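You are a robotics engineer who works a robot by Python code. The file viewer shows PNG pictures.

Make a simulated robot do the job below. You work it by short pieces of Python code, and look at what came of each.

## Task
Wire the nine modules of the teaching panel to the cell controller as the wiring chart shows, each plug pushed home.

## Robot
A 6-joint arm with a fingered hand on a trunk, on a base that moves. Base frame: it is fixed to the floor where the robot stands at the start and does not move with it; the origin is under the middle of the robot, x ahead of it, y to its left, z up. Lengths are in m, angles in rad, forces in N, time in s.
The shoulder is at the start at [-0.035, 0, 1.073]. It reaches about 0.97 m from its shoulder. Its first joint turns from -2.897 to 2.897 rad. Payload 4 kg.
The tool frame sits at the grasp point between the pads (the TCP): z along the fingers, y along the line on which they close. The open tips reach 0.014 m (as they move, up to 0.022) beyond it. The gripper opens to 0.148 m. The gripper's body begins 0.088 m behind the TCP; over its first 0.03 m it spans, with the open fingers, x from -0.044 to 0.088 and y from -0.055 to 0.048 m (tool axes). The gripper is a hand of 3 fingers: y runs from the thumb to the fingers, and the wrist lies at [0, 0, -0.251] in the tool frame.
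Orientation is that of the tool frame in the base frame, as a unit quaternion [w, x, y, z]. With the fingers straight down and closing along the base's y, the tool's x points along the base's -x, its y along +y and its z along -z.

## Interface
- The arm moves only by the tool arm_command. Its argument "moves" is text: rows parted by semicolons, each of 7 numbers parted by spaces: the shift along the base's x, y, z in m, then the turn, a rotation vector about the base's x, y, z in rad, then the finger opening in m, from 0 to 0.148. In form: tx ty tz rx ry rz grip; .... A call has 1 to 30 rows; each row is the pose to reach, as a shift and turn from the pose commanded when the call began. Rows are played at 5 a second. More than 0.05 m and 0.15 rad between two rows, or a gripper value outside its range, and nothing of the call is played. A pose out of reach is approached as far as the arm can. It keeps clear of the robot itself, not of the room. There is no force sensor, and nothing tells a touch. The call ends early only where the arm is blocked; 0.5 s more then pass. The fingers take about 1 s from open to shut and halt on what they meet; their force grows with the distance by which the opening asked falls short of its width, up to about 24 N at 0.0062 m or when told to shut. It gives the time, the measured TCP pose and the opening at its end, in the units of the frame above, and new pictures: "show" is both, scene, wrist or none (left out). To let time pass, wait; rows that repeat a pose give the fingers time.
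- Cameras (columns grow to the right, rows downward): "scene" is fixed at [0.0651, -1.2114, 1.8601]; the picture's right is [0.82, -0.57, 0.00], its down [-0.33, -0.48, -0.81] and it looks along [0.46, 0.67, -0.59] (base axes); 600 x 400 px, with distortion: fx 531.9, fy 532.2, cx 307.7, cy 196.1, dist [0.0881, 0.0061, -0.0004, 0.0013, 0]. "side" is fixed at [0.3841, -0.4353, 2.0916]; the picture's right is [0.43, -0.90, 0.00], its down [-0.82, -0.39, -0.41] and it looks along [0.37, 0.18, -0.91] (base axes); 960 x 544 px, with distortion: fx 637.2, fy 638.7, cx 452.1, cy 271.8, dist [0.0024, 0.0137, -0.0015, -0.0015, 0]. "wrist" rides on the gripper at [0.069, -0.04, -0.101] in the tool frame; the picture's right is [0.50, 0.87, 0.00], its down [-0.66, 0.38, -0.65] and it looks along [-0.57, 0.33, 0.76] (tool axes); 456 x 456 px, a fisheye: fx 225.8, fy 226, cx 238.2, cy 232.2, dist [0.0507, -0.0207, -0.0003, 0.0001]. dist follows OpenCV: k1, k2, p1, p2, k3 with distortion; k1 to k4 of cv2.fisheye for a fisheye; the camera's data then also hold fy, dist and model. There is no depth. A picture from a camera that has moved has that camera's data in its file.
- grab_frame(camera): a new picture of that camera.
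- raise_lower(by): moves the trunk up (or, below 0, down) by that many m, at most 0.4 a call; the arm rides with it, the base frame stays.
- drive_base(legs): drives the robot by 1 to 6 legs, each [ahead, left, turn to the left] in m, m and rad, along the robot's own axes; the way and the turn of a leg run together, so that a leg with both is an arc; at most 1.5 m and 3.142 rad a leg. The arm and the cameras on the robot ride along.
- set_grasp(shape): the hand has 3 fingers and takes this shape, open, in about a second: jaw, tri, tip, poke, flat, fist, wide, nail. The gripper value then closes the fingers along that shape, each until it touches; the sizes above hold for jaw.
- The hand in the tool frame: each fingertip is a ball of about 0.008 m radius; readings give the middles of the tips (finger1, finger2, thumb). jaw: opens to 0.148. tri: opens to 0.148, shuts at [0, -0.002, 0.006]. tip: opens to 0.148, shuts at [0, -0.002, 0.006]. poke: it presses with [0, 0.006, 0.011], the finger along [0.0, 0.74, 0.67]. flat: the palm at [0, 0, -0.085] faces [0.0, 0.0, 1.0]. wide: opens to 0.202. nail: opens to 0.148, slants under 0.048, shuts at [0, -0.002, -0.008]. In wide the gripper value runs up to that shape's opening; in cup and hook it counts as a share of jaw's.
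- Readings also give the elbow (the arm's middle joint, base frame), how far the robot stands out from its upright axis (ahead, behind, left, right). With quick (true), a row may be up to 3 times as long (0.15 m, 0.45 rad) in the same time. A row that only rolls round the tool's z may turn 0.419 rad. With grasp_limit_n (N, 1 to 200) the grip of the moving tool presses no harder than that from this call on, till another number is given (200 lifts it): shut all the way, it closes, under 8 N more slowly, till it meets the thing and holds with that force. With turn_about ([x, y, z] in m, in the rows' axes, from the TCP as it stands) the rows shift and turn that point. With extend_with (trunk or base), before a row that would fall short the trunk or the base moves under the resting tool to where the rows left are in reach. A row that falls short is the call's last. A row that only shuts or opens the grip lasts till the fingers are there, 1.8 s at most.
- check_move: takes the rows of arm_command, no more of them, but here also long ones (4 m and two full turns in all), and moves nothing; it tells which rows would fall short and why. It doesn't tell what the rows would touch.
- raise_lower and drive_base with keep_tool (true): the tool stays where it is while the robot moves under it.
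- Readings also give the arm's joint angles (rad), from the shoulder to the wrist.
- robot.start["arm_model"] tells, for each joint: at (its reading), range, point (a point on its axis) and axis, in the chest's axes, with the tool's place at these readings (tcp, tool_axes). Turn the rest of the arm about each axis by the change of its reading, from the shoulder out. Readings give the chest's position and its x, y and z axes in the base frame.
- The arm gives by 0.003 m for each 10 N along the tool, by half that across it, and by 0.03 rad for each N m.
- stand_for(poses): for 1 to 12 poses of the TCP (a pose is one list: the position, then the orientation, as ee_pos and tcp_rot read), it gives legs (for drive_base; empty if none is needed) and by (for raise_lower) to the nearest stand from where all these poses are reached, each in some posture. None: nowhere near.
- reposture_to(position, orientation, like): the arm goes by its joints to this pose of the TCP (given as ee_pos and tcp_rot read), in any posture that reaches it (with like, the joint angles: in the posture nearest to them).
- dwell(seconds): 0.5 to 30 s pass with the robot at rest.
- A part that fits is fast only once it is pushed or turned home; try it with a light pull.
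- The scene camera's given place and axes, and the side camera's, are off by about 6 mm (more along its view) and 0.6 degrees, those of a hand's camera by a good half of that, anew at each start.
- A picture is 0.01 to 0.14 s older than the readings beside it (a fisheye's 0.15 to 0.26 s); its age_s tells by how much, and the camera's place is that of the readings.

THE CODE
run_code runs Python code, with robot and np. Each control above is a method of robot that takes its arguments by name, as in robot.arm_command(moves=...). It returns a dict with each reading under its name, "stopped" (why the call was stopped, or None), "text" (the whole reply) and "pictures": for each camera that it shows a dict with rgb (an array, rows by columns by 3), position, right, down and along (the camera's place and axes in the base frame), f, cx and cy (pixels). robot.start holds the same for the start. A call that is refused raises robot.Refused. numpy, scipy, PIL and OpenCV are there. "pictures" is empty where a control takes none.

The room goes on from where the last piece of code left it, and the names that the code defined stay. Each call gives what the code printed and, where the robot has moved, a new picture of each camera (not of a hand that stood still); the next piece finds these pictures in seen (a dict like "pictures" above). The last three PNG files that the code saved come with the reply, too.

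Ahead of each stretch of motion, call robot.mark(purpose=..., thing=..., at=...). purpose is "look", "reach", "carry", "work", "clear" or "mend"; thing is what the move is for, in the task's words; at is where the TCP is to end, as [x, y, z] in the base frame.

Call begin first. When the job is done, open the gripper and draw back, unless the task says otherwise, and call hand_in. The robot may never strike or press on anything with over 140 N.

Request:
begin()

```text
The code runs in /workdir/runs/start0.
time: 0.0
ee_pos: [0.3215, 0.1287, 1.2713]
tcp_rot: [0.0, 0.0, 1.0, 0.0]
finger_gap: 0.148
shape: jaw
fingertips: [[0.0705, 0.0412, 0.0062], [-0.0717, 0.041, 0.0068], [0.0003, -0.0814, 0.0052]]
joint angles: [-0.435, -0.155, 0.0, 1.463, -0.072, 1.681, -1.15]
elbow: [0.0087, -0.0094, 1.4481]
trunk travel left (down, up): [-0.225, 0.092]
robot x, y, heading: [0.002, -0.0007, 0.003]
stands out: [0.404, 0.302, 0.356, 0.26]
chest position: [-0.0644, -0.0007, 1.0773]
chest axes: [[0.9857, 0.0, -0.1686], [0.0, 1.0, 0.0], [0.1686, 0.0, 0.9857]]
at 0 s; pictures: scene, wrist, side
```

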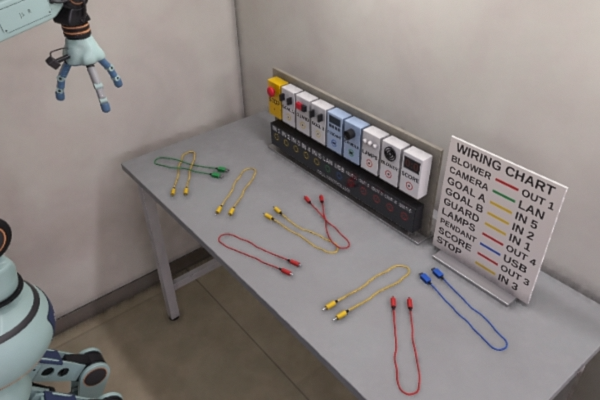

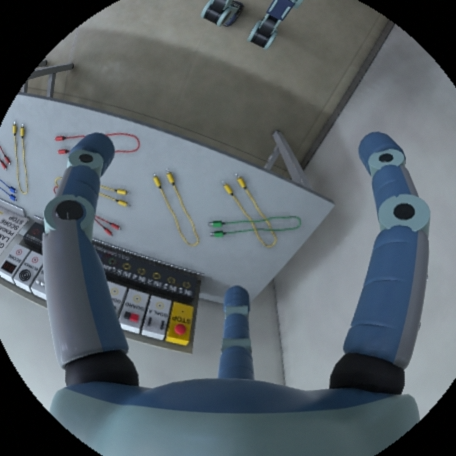

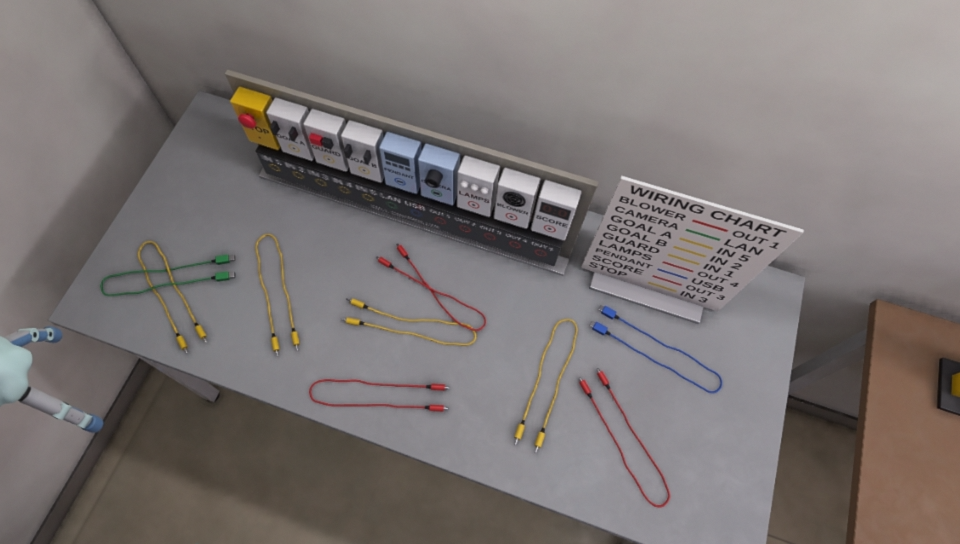

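```python
import numpy as np, cv2, json
from PIL import Image
print({k:(v if k!='pictures' else list(v.keys())) for k,v in robot.start.items() if k!='text'})
for c,p in robot.start['pictures'].items():
    print(c,{k:v for k,v in p.items() if k!='rgb'})
def crop(img,x0,y0,x1,y1,s,name):
    im=Image.fromarray(np.ascontiguousarray(img[y0:y1,x0:x1])).resize(((x1-x0)*s,(y1-y0)*s),Image.BICUBIC); im.save(name)
P=robot.start['pictures']
crop(P['side']['rgb'],220,60,620,290,4,'a.png')
crop(P['scene']['rgb'],250,55,590,315,4,'b.png')
crop(P['side']['rgb'],570,160,820,340,5,'c.png')
```

```text
{'stopped': None, 'time': 0.0, 'ee_pos': [0.3215, 0.1287, 1.2713], 'tcp_rot': [0.0, 0.0, 1.0, 0.0], 'finger_gap': 0.148, 'shape': 'jaw', 'fingertips': [[0.0705, 0.0412, 0.0062], [-0.0717, 0.041, 0.0068], [0.0003, -0.0814, 0.0052]], 'joint angles': [-0.435, -0.155, 0.0, 1.463, -0.072, 1.681, -1.15], 'elbow': [0.0087, -0.0094, 1.4481], 'trunk travel left (down, up)': [-0.225, 0.092], 'robot x, y, heading': [0.002, -0.0007, 0.003], 'stands out': [0.404, 0.302, 0.356, 0.26], 'chest position': [-0.0644, -0.0007, 1.0773], 'chest axes': [[0.9857, 0.0, -0.1686], [0.0, 1.0, 0.0], [0.1686, 0.0, 0.9857]], 'pictures': ['scene', 'wrist', 'side'], 'arm_model': {'at': [-0.43424, -0.15568, 0.0, 1.46189, -0.07156, 1.68075, -1.14965], 'range': [[-2.86234, 2.86234], [-1.46608, 2.05949], [0.0, 0.0], [0.03491, 2.56563], [-2.86234, 2.86234], [-2.00713, 2.00713], [-3.00197, 3.00197]], 'point': [[0.03, 0.0, -0.1675], [0.03, 0.0, 0.0], [0.0142, -0.0073, 0.111], [0.0114, -0.0086, 0.3758], [0.0992, 0.0321, 0.4414], [0.305, 0.1275, 0.5029], [0.3168, 0.1275, 0.4339]], 'axis': [[0.0, 0.0, -1.0], [-0.4208, 0.9072, 0.0], [0.0, 0.0, 0.0], [-0.4208, 0.9072, 0.0], [0.8756, 0.4061, 0.2616], [-0.4027, 0.9127, -0.0691], [0.1691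, 0.0, -0.9856]], 'slides': [False, False, False, False, False, False, False], 'tcp': [0.3474, 0.1276, 0.2558], 'tool_axes': [[-0.9856, 0.0002, -0.1691], [0.0002, 1.0, 0.0001], [0.1691, 0.0, -0.9856]]}}
scene {'position': array([ 0.0651, -1.2114,  1.8601]), 'right': array([ 0.8236, -0.5672,  0.    ]), 'down': array([-0.3337, -0.4845, -0.8086]), 'along': array([ 0.4586,  0.666 , -0.5883]), 'f': 531.9, 'cx': 307.7, 'cy': 196.1, 'fy': 532.2, 'dist': array([ 0.0881,  0.0061, -0.0004,  0.0013,  0.    ]), 'model': 'radial', 'age_s': 0.126}
wrist {'position': array([0.2527, 0.0884, 1.3723]), 'right': array([-4.999e-01,  8.660e-01, -4.000e-04]), 'down': array([0.6552, 0.3786, 0.6538]), 'along': array([ 0.5663,  0.3265, -0.7567]), 'f': 225.8, 'cx': 238.2, 'cy': 232.2, 'fy': 226.0, 'dist': array([ 0.0507, -0.0207, -0.0003,  0.0001]), 'model': 'fisheye', 'age_s': 0.22}
side {'position': array([ 0.3841, -0.4353,  2.0916]), 'right': array([ 0.4287, -0.9035,  0.    ]), 'down': array([-0.8237, -0.3908, -0.4108]), 'along': array([ 0.3711,  0.1761, -0.9117]), 'f': 637.2, 'cx': 452.1, 'cy': 271.8, 'fy': 638.7, 'dist': array([ 0.0024,  0.0137, -0.0015, -0.0015,  0.    ]), 'model': 'radial', 'age_s': 0.077}
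at 0 s; pictures: a.png, b.png, c.png
```

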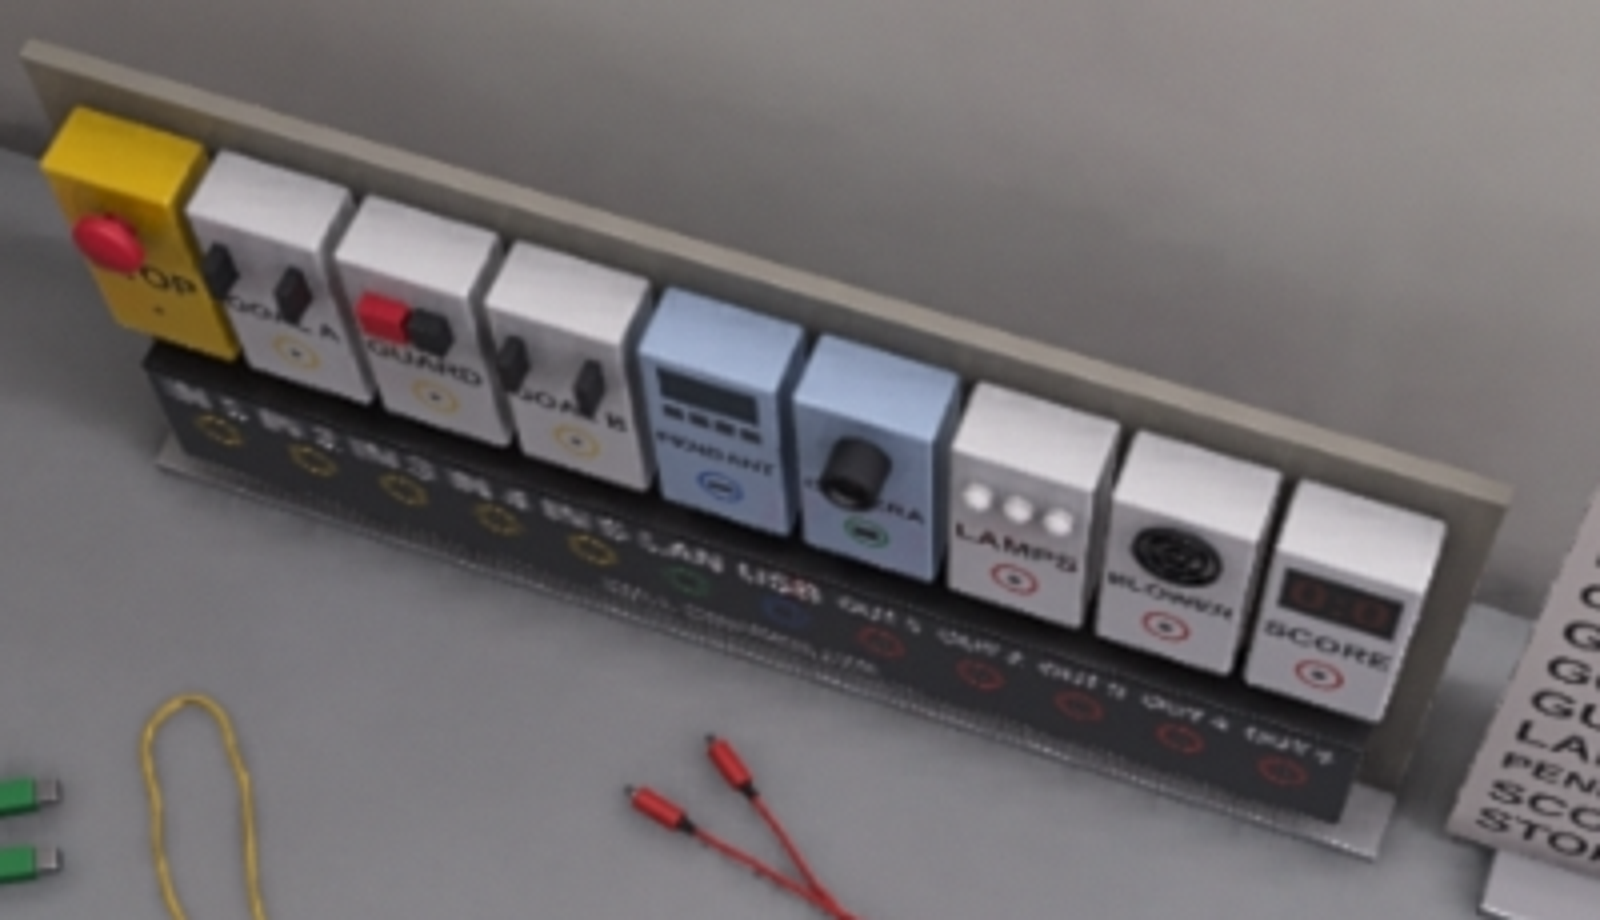

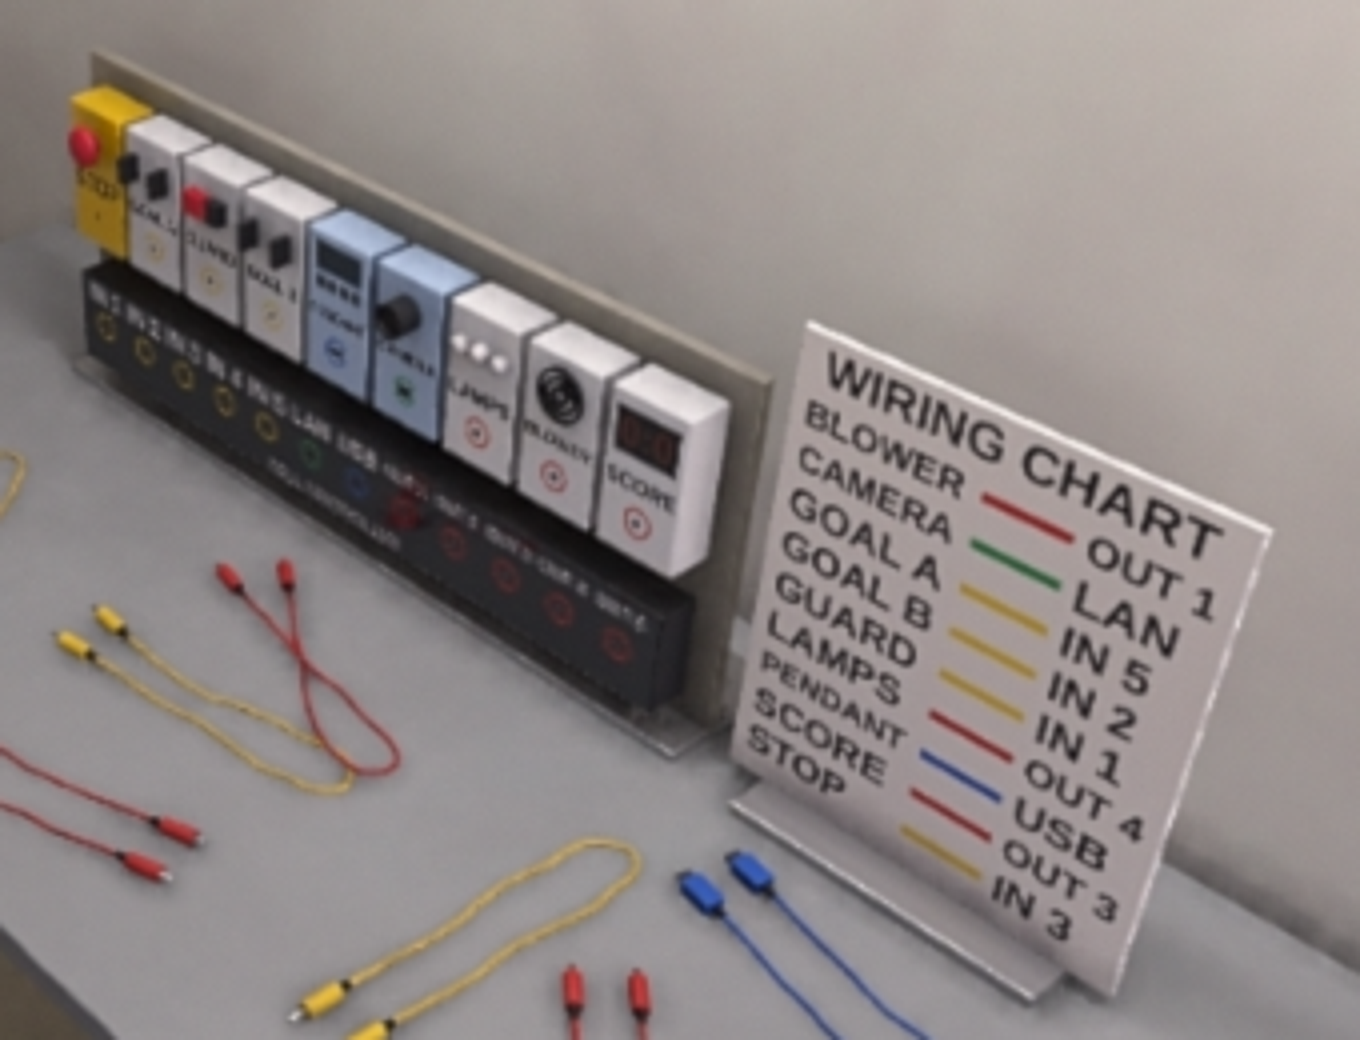

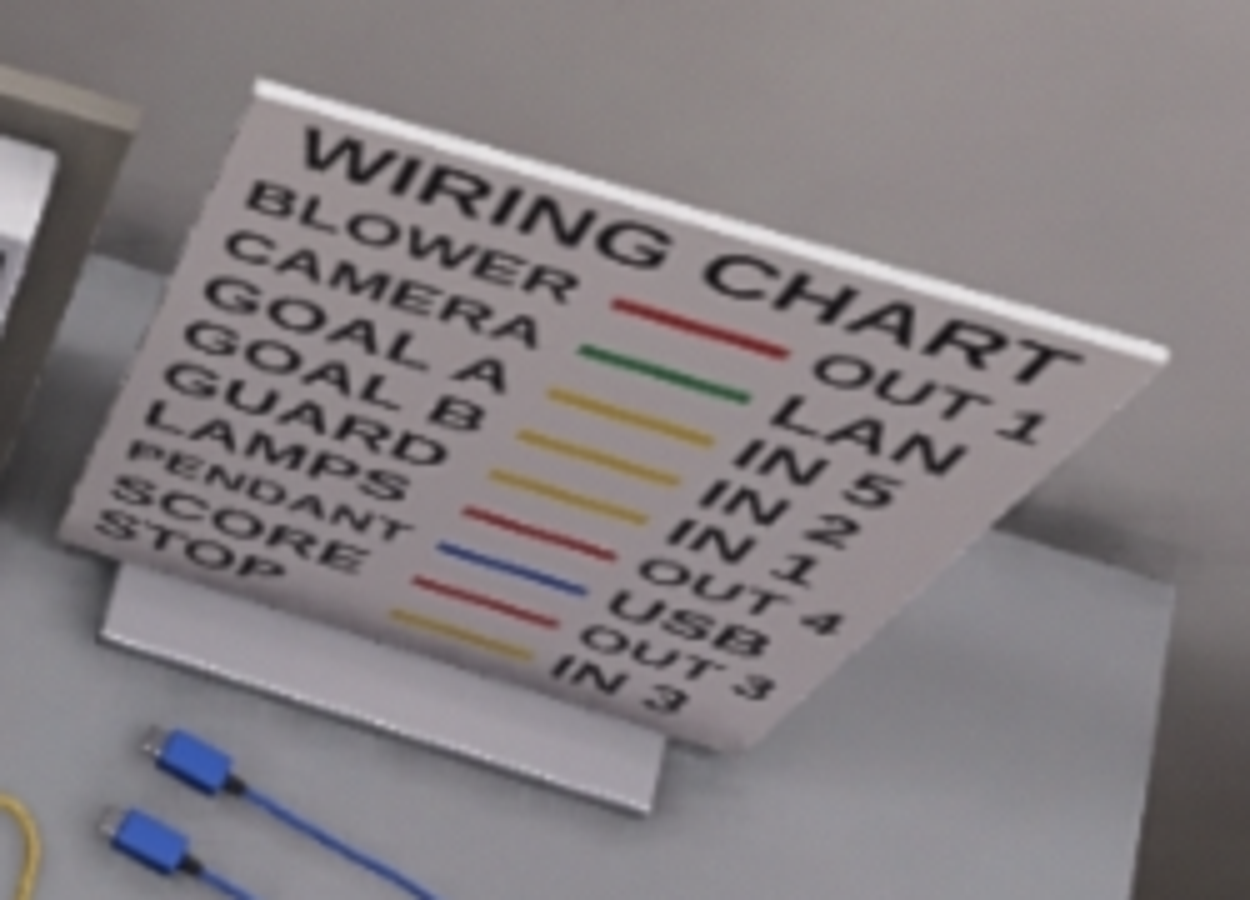

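```python
import os
lib='''
import numpy as np, cv2
from PIL import Image
from scipy.spatial.transform import Rotation as Rot
from scipy.optimize import least_squares
def camR(p):
    R=np.array([p['right'],p['down'],p['along']],float).T
    u,s,vt=np.linalg.svd(R); return u@vt
def proj(p,X):
    X=np.atleast_2d(np.array(X,float)); Xc=(X-p['position'])@camR(p)
    d=p['dist']
    if p['model']=='fisheye':
        r=np.hypot(Xc[:,0],Xc[:,1]); th=np.arctan2(r,Xc[:,2])
        td=th*(1+d[0]*th**2+d[1]*th**4+d[2]*th**6+d[3]*th**8)
        s=td/np.maximum(r,1e-12); x=Xc[:,0]*s; y=Xc[:,1]*s
    else:
        a=Xc[:,0]/Xc[:,2]; b=Xc[:,1]/Xc[:,2]; r2=a*a+b*b
        k=1+d[0]*r2+d[1]*r2**2+d[4]*r2**3
        x=a*k+2*d[2]*a*b+d[3]*(r2+2*a*a); y=b*k+d[2]*(r2+2*b*b)+2*d[3]*a*b
    return np.stack([p['f']*x+p['cx'],p['fy']*y+p['cy']],1)
def ray(p,uv):
    uv=np.atleast_2d(np.array(uv,float)); x=(uv[:,0]-p['cx'])/p['f']; y=(uv[:,1]-p['cy'])/p['fy']; d=p['dist']
    if p['model']=='fisheye':
        td=np.hypot(x,y); th=td.copy()
        for i in range(30): th=td/(1+d[0]*th**2+d[1]*th**4+d[2]*th**6+d[3]*th**8)
        s=np.sin(th)/np.maximum(td,1e-12); v=np.stack([x*s,y*s,np.cos(th)],1)
    else:
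        a=x.copy(); b=y.copy()
        for i in range(30):
            r2=a*a+b*b; k=1+d[0]*r2+d[1]*r2**2+d[4]*r2**3
            a,b=(x-2*d[2]*a*b-d[3]*(r2+2*a*a))/k,(y-d[2]*(r2+2*b*b)-2*d[3]*a*b)/k
        v=np.stack([a,b,np.ones_like(a)],1); v/=np.linalg.norm(v,axis=1)[:,None]
    return v@camR(p).T
def tri(ps,uvs):
    A=np.zeros((3,3)); b=np.zeros(3)
    for p,uv in zip(ps,uvs):
        v=ray(p,uv)[0]; M=np.eye(3)-np.outer(v,v); A+=M; b+=M@p['position']
    X=np.linalg.solve(A,b)
    return X,[np.round(proj(p,X)[0]-uv,2) for p,uv in zip(ps,uvs)]
def onplane(p,uv,p0,n):
    v=ray(p,uv); n=np.array(n,float); t=((np.array(p0)-p['position'])@n)/(v@n)
    return p['position']+v*t[:,None]
def onz(p,uv,z): return onplane(p,uv,[0,0,z],[0,0,1])
def crop(img,x0,y0,x1,y1,s,name,pts=None,grid=0,gain=1.0):
    x0,y0,x1,y1=map(int,(x0,y0,x1,y1)); x0=max(x0,0); y0=max(y0,0); x1=min(x1,img.shape[1]); y1=min(y1,img.shape[0])
    a=np.ascontiguousarray(img[y0:y1,x0:x1]).astype(np.float32)
    a=cv2.resize(a,None,fx=s,fy=s,interpolation=cv2.INTER_CUBIC)
    if gain!=1.0: a=255*(np.clip(a,0,255)/255)**(1/gain)
    a=np.clip(a,0,255).astype(np.uint8)
    if grid:
        for x in range((x0//grid+1)*grid,x1,grid):
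            X=int((x-x0+.5)*s); cv2.line(a,(X,0),(X,8),(0,255,255),1); cv2.putText(a,str(x),(X-14,22),0,0.45,(0,255,255),1)
        for y in range((y0//grid+1)*grid,y1,grid):
            Y=int((y-y0+.5)*s); cv2.line(a,(0,Y),(8,Y),(0,255,255),1); cv2.putText(a,str(y),(10,Y+5),0,0.45,(0,255,255),1)
    if pts is not None:
        for q in np.atleast_2d(pts):
            c=(int(round((q[0]-x0+.5)*s-.5)),int(round((q[1]-y0+.5)*s-.5)))
            if abs(c[0])<1e5 and abs(c[1])<1e5: cv2.drawMarker(a,c,(255,0,255),cv2.MARKER_CROSS,7,1)
    if name: Image.fromarray(a).save(name)
    return a
def sample(p,X):
    sh=X.shape[:-1]; uv=proj(p,X.reshape(-1,3)).astype(np.float32)
    return cv2.remap(p['rgb'],uv[:,0].reshape(sh),uv[:,1].reshape(sh),cv2.INTER_CUBIC)
def q2R(q): return Rot.from_quat([q[1],q[2],q[3],q[0]]).as_matrix()
def R2q(R):
    q=Rot.from_matrix(R).as_quat(); return [q[3],q[0],q[1],q[2]]
def unit(v): v=np.array(v,float); return v/np.linalg.norm(v)
'''
open('lib.py','w').write(lib); exec(lib)
np.set_printoptions(precision=4,suppress=True,linewidth=160)
S0=P['side']; C0=P['scene']; W0=P['wrist']
g=robot.grab_frame(camera='side'); print(g.keys()); print(np.abs(g['pictures']['side']['rgb'].astype(int)-S0['rgb']).mean())
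def a2s(x,y): return np.array([220+(x+.5)/4-.5,60+(y+.5)/4-.5])
def b2c(x,y): return np.array([250+(x+.5)/4-.5,55+(y+.5)/4-.5])
ms=[(159,311),(297,353),(435,397),(576,442),(720,487),(866,532),(1014,579),(1165,627),(1319,676)]
mc=[(98,216),(154,248),(211,279),(273,315),(336,352),(404,392),(477,433),(554,477),(636,524)]
cs=[(220,431),(312,460),(404,489),(498,519),(592,550),(687,580),(784,611),(881,642),(979,674),(1079,706),(1180,738),(1282,771)]
cc=[(107,326),(145,350),(184,375),(225,400),(267,426),(311,454),(357,483),(404,513),(454,543),(506,576),(559,610),(616,645)]
for s,c in zip(ms+cs,mc+cc):
    print(*tri([S0,C0],[a2s(*s),b2c(*c)]))
print('table corners', tri([S0,C0],[(51,320),(122,164)]))
```

```text
dict_keys(['stopped', 'text', 'taken', 'pictures'])
0.7997083078022876
[0.9359 0.2672 0.9976] [array([ 0.88, -0.69]), array([-0.64,  0.15])]
[0.9447 0.1896 0.9968] [array([ 0.91, -0.74]), array([-0.67,  0.18])]
[0.9504 0.1103 1.0001] [array([ 1.  , -0.83]), array([-0.76,  0.21])]
[0.9589 0.0331 0.9985] [array([ 1.19, -1.  ]), array([-0.92,  0.28])]
[ 0.9657 -0.0449  0.9991] [array([ 0.97, -0.83]), array([-0.77,  0.25])]
[ 0.974  -0.1221  0.9978] [array([ 0.87, -0.75]), array([-0.7 ,  0.25])]
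[ 0.9814 -0.2002  0.9983] [array([ 1.05, -0.91]), array([-0.86,  0.32])]
[ 0.9884 -0.2784  0.9987] [array([ 1.1 , -0.94]), array([-0.92,  0.35])]
[ 0.9952 -0.3567  0.9993] [array([ 1.1 , -0.93]), array([-0.94,  0.37])]
[0.9376 0.2634 0.8875] [array([ 1.05, -0.82]), array([-0.79,  0.18])]
[0.9433 0.2076 0.8872] [array([ 1.  , -0.79]), array([-0.76,  0.18])]
[0.9493 0.1526 0.8862] [array([ 0.93, -0.76]), array([-0.73,  0.19])]
[0.9543 0.0957 0.8873] [array([ 0.96, -0.79]), array([-0.76,  0.21])]
[0.9589 0.0393 0.8883] [array([ 1.02, -0.85]), array([-0.82,  0.23])]
[ 0.965  -0.0158  0.8871] [array([ 1.01, -0.85]), array([-0.82,  0.25])]
[ 0.9706 -0.072   0.8867] [array([ 1.  , -0.85]), array([-0.83,  0.26])]
[ 0.976  -0.1275  0.8863] [array([ 0.94, -0.8 ]), array([-0.79,  0.26])]
[ 0.9809 -0.1838  0.8875] [array([ 1.12, -0.95]), array([-0.95,  0.32])]
[ 0.9866 -0.2399  0.8868] [array([ 1.1 , -0.94]), array([-0.95,  0.33])]
[ 0.9916 -0.2957  0.8869] [array([ 0.93, -0.79]), array([-0.81,  0.29])]
[ 0.9967 -0.352   0.8875] [array([ 1.02, -0.86]), array([-0.9 ,  0.33])]
table corners (array([0.4423, 0.5377, 0.8012]), [array([ 1.45, -0.85]), array([-0.92, -0.03])])
at 0 s; pictures: none, as the robot has not moved
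```

```python
def avg(cam,n=8):
    acc=0
    for i in range(n):
        p=robot.grab_frame(camera=cam)['pictures'][cam]; acc=acc+p['rgb'].astype(np.float32)
    p=dict(p); p['rgb']=acc/n; return p
import time
t=time.time(); S0=avg('side',12); C0=avg('scene',12); W0=avg('wrist',12); print(time.time()-t)
def topview(p,x0,x1,y0,y1,z,res,name=None,gain=1):
    xs=np.arange(x1,x0,-res); ys=np.arange(y1,y0,-res)
    X=np.stack([np.repeat(xs[:,None],len(ys),1),np.repeat(ys[None],len(xs),0),np.full((len(xs),len(ys)),z)],-1)
    a=np.clip(sample(p,X),0,255); a=(255*(a/255)**(1/gain)).astype(np.uint8)
    st=0.1 if x1-x0>0.3 else 0.01
    for x in np.arange(np.ceil(x0/st)*st,x1,st):
        r=int(round((x1-x)/res)); cv2.line(a,(0,r),(10,r),(0,255,255),1); cv2.putText(a,'%.2f'%x,(12,r+4),0,0.4,(0,255,255),1)
    for y in np.arange(np.ceil(y0/st)*st,y1,st):
        c=int(round((y1-y)/res)); cv2.line(a,(c,0),(c,10),(0,255,255),1); cv2.putText(a,'%.2f'%y,(c-16,22),0,0.4,(0,255,255),1)
    if name: Image.fromarray(a).save(name)
    return a
topview(S0,0.35,1.15,-0.95,0.65,0.805,0.001,'a.png')
topview(C0,0.35,1.15,-0.95,0.65,0.805,0.001,'b.png')
crop(W0['rgb'],0,90,340,370,4,'c.png',grid=20);
```

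```text
21.16197180747986
at 0 s; pictures: a.png, b.png, c.png
```

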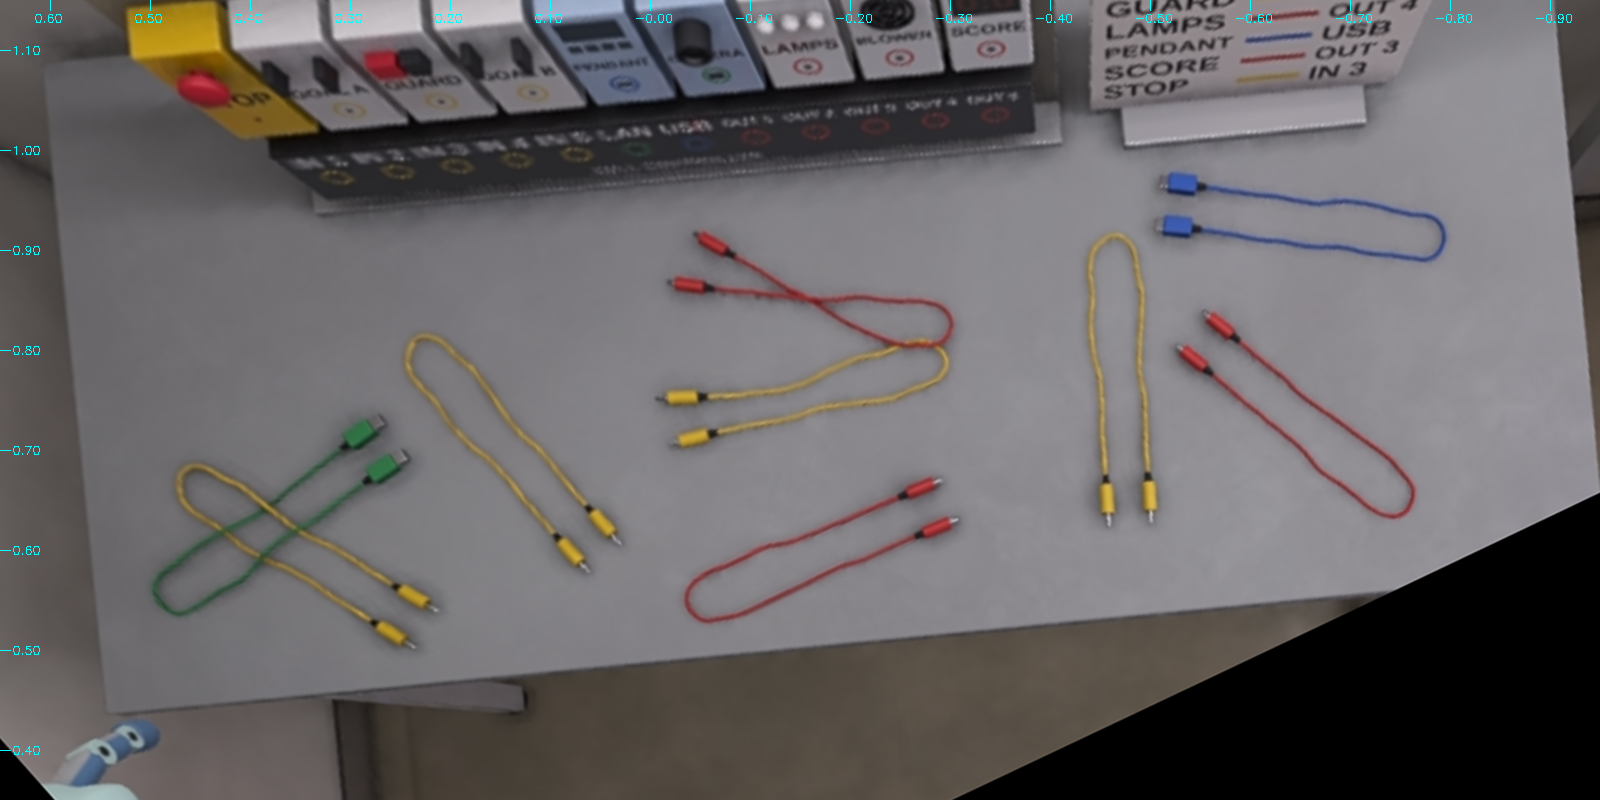

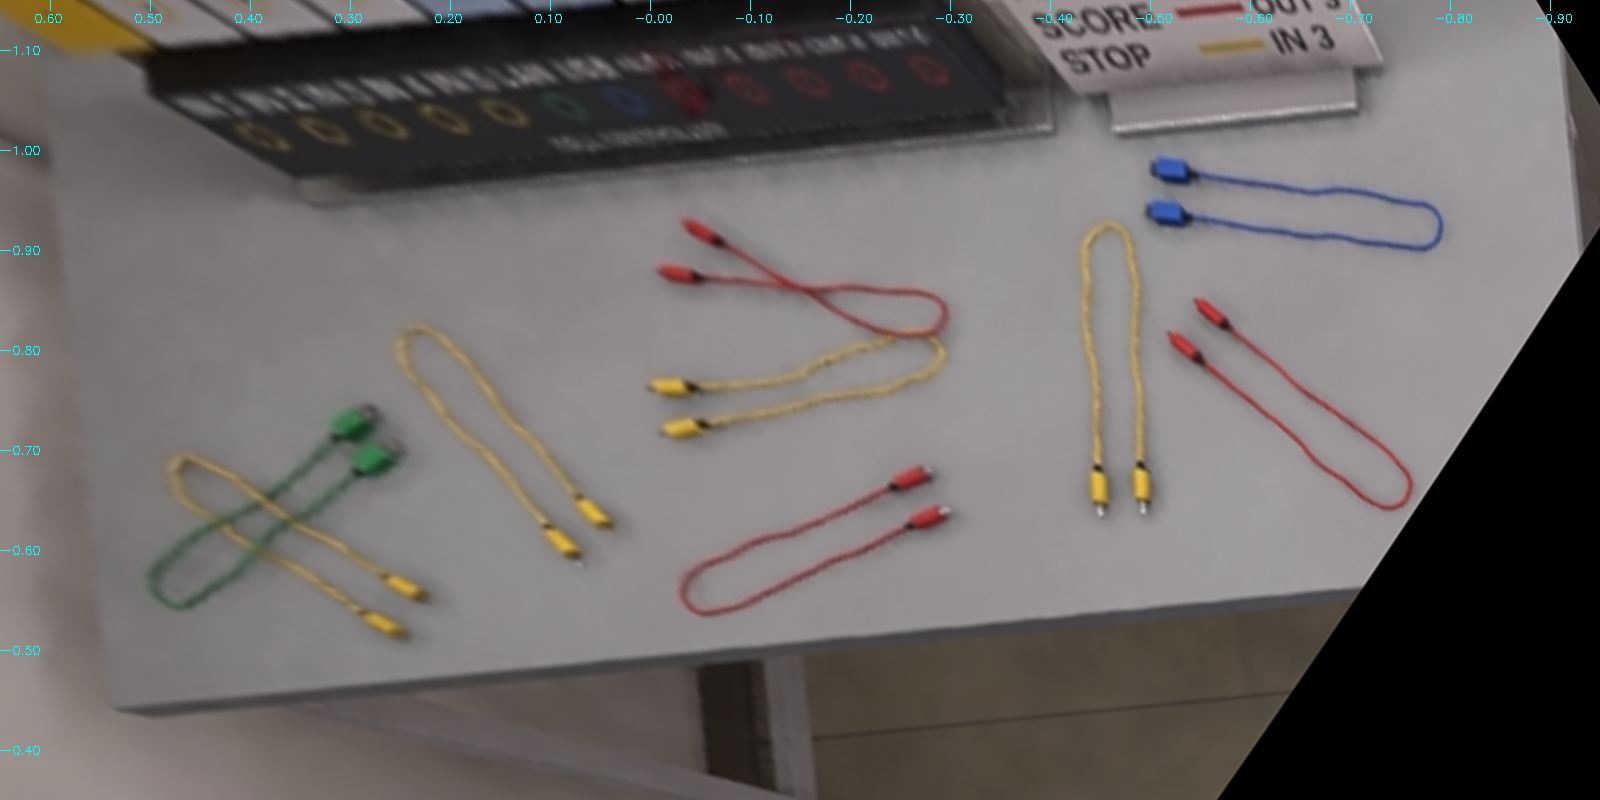

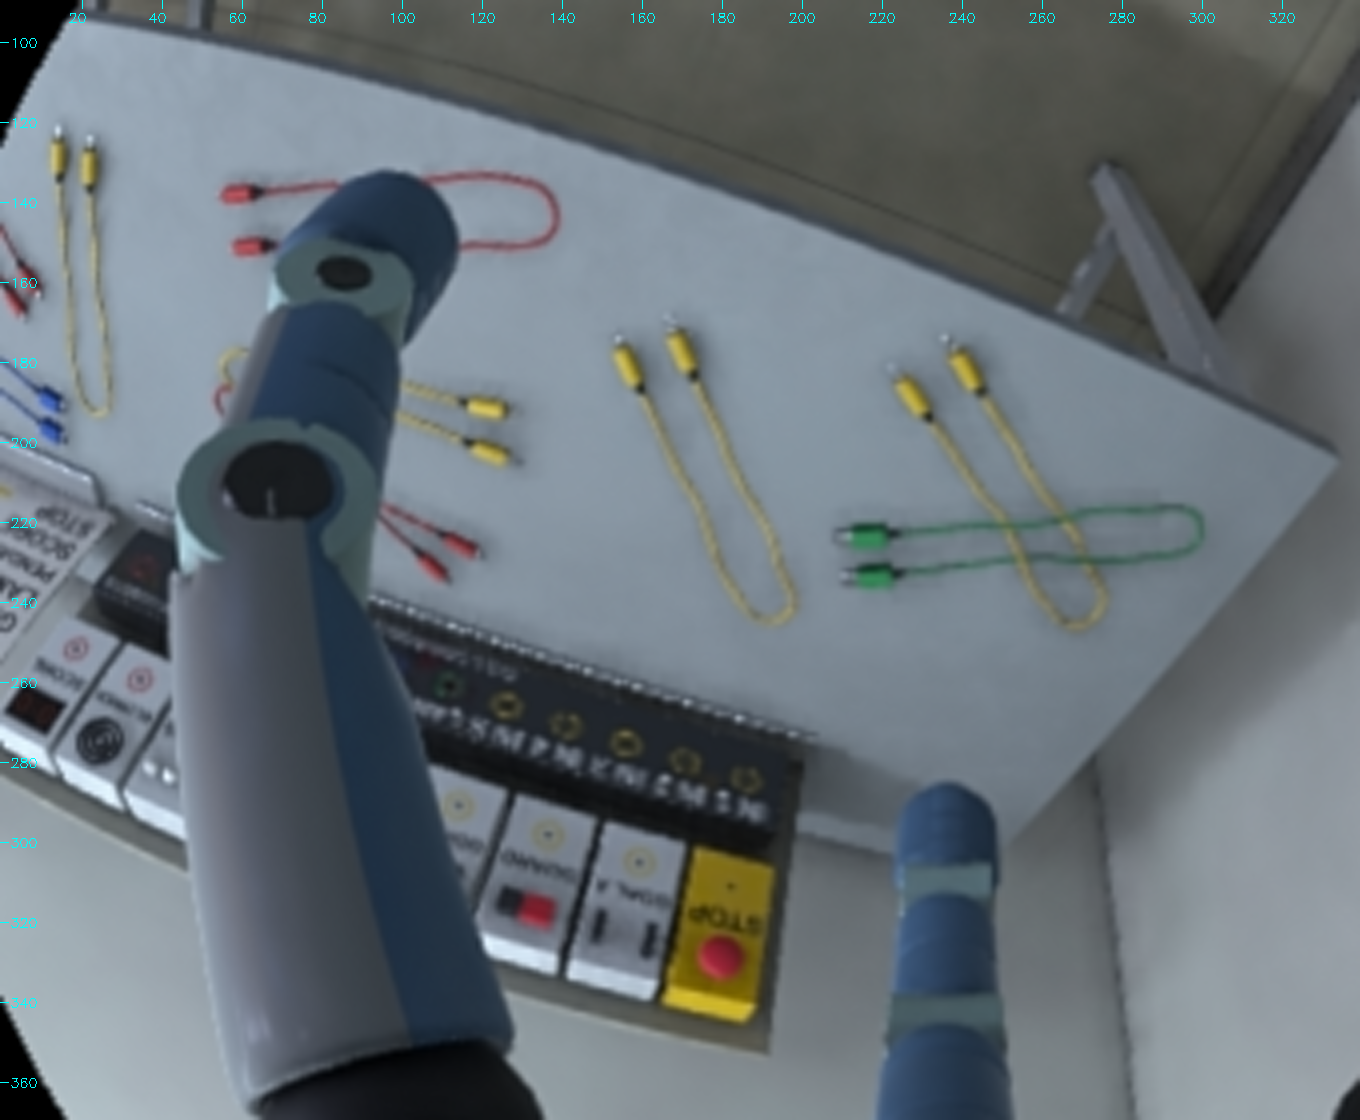

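```python
pts=np.array([tri([S0,C0],[a2s(*s),b2c(*c)])[0] for s,c in zip(ms+cs,mc+cc)])
k=np.polyfit(pts[:,1],pts[:,0],1); print(k,np.degrees(np.arctan(-k[0])))
ex=unit([-k[0],-1,0]); en=np.array([-ex[1],ex[0],0]); print(ex,en)
O=pts[9]
print(np.c_[(pts-O)@ex,(pts-O)@en,pts[:,2]])
def faceview(p,s0,s1,z0,z1,res,off=0,gain=1):
    ss=np.arange(s0,s1,res); zs=np.arange(z1,z0,-res)
    X=np.array([O[0],O[1],0])+off*en+ss[None,:,None]*ex+zs[:,None,None]*np.array([0,0,1.])
    a=np.clip(sample(p,X),0,255); return (255*(a/255)**(1/gain)).astype(np.uint8)
Image.fromarray(np.vstack([faceview(S0,-0.07,0.70,0.81,1.13,0.0005,gain=1.4),faceview(C0,-0.07,0.70,0.81,1.13,0.0005,gain=1.4)])).save('a.png')
def tv(p,x,y,h=0.05,z=0.805,res=0.00025): return topview(p,x-h,x+h,y-h,y+h,z,res)[:400,:400]
L=[(0.70,0.275),(0.945,-0.53),(0.655,-0.478),(0.642,-0.28)]
Image.fromarray(np.vstack([np.hstack([tv(S0,*l) for l in L]),np.hstack([tv(C0,l[0]+0.011,l[1]+0.009) for l in L]),np.hstack([tv(W0,*l) for l in L])])).save('b.png')
Image.fromarray(np.hstack([crop(C0['rgb'],0,0,150,130,6,None),crop(S0['rgb'],0,310,130,440,6,None)])).save('c.png')
```

```text
[-0.0956  0.9627] 5.461792800110751
[ 0.0952 -0.9955  0.    ] [0.9955 0.0952 0.    ]
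[[-0.0039 -0.0013  0.9976]
 [ 0.0742  0.0001  0.9968]
 [ 0.1536 -0.0018  1.0001]
 [ 0.2313 -0.0008  0.9985]
 [ 0.3096 -0.0014  0.9991]
 [ 0.3872 -0.0005  0.9978]
 [ 0.4657 -0.0005  0.9983]
 [ 0.5442 -0.001   0.9987]
 [ 0.6228 -0.0017  0.9993]
 [ 0.      0.      0.8875]
 [ 0.0561  0.0004  0.8872]
 [ 0.1115  0.0011  0.8862]
 [ 0.1685  0.0007  0.8873]
 [ 0.2251 -0.0001  0.8883]
 [ 0.2806  0.0007  0.8871]
 [ 0.3371  0.001   0.8867]
 [ 0.3929  0.0011  0.8863]
 [ 0.4494  0.0006  0.8875]
 [ 0.5057  0.0009  0.8868]
 [ 0.5617  0.0005  0.8869]
 [ 0.6182  0.0002  0.8875]]
at 0 s; pictures: a.png, b.png, c.png
```

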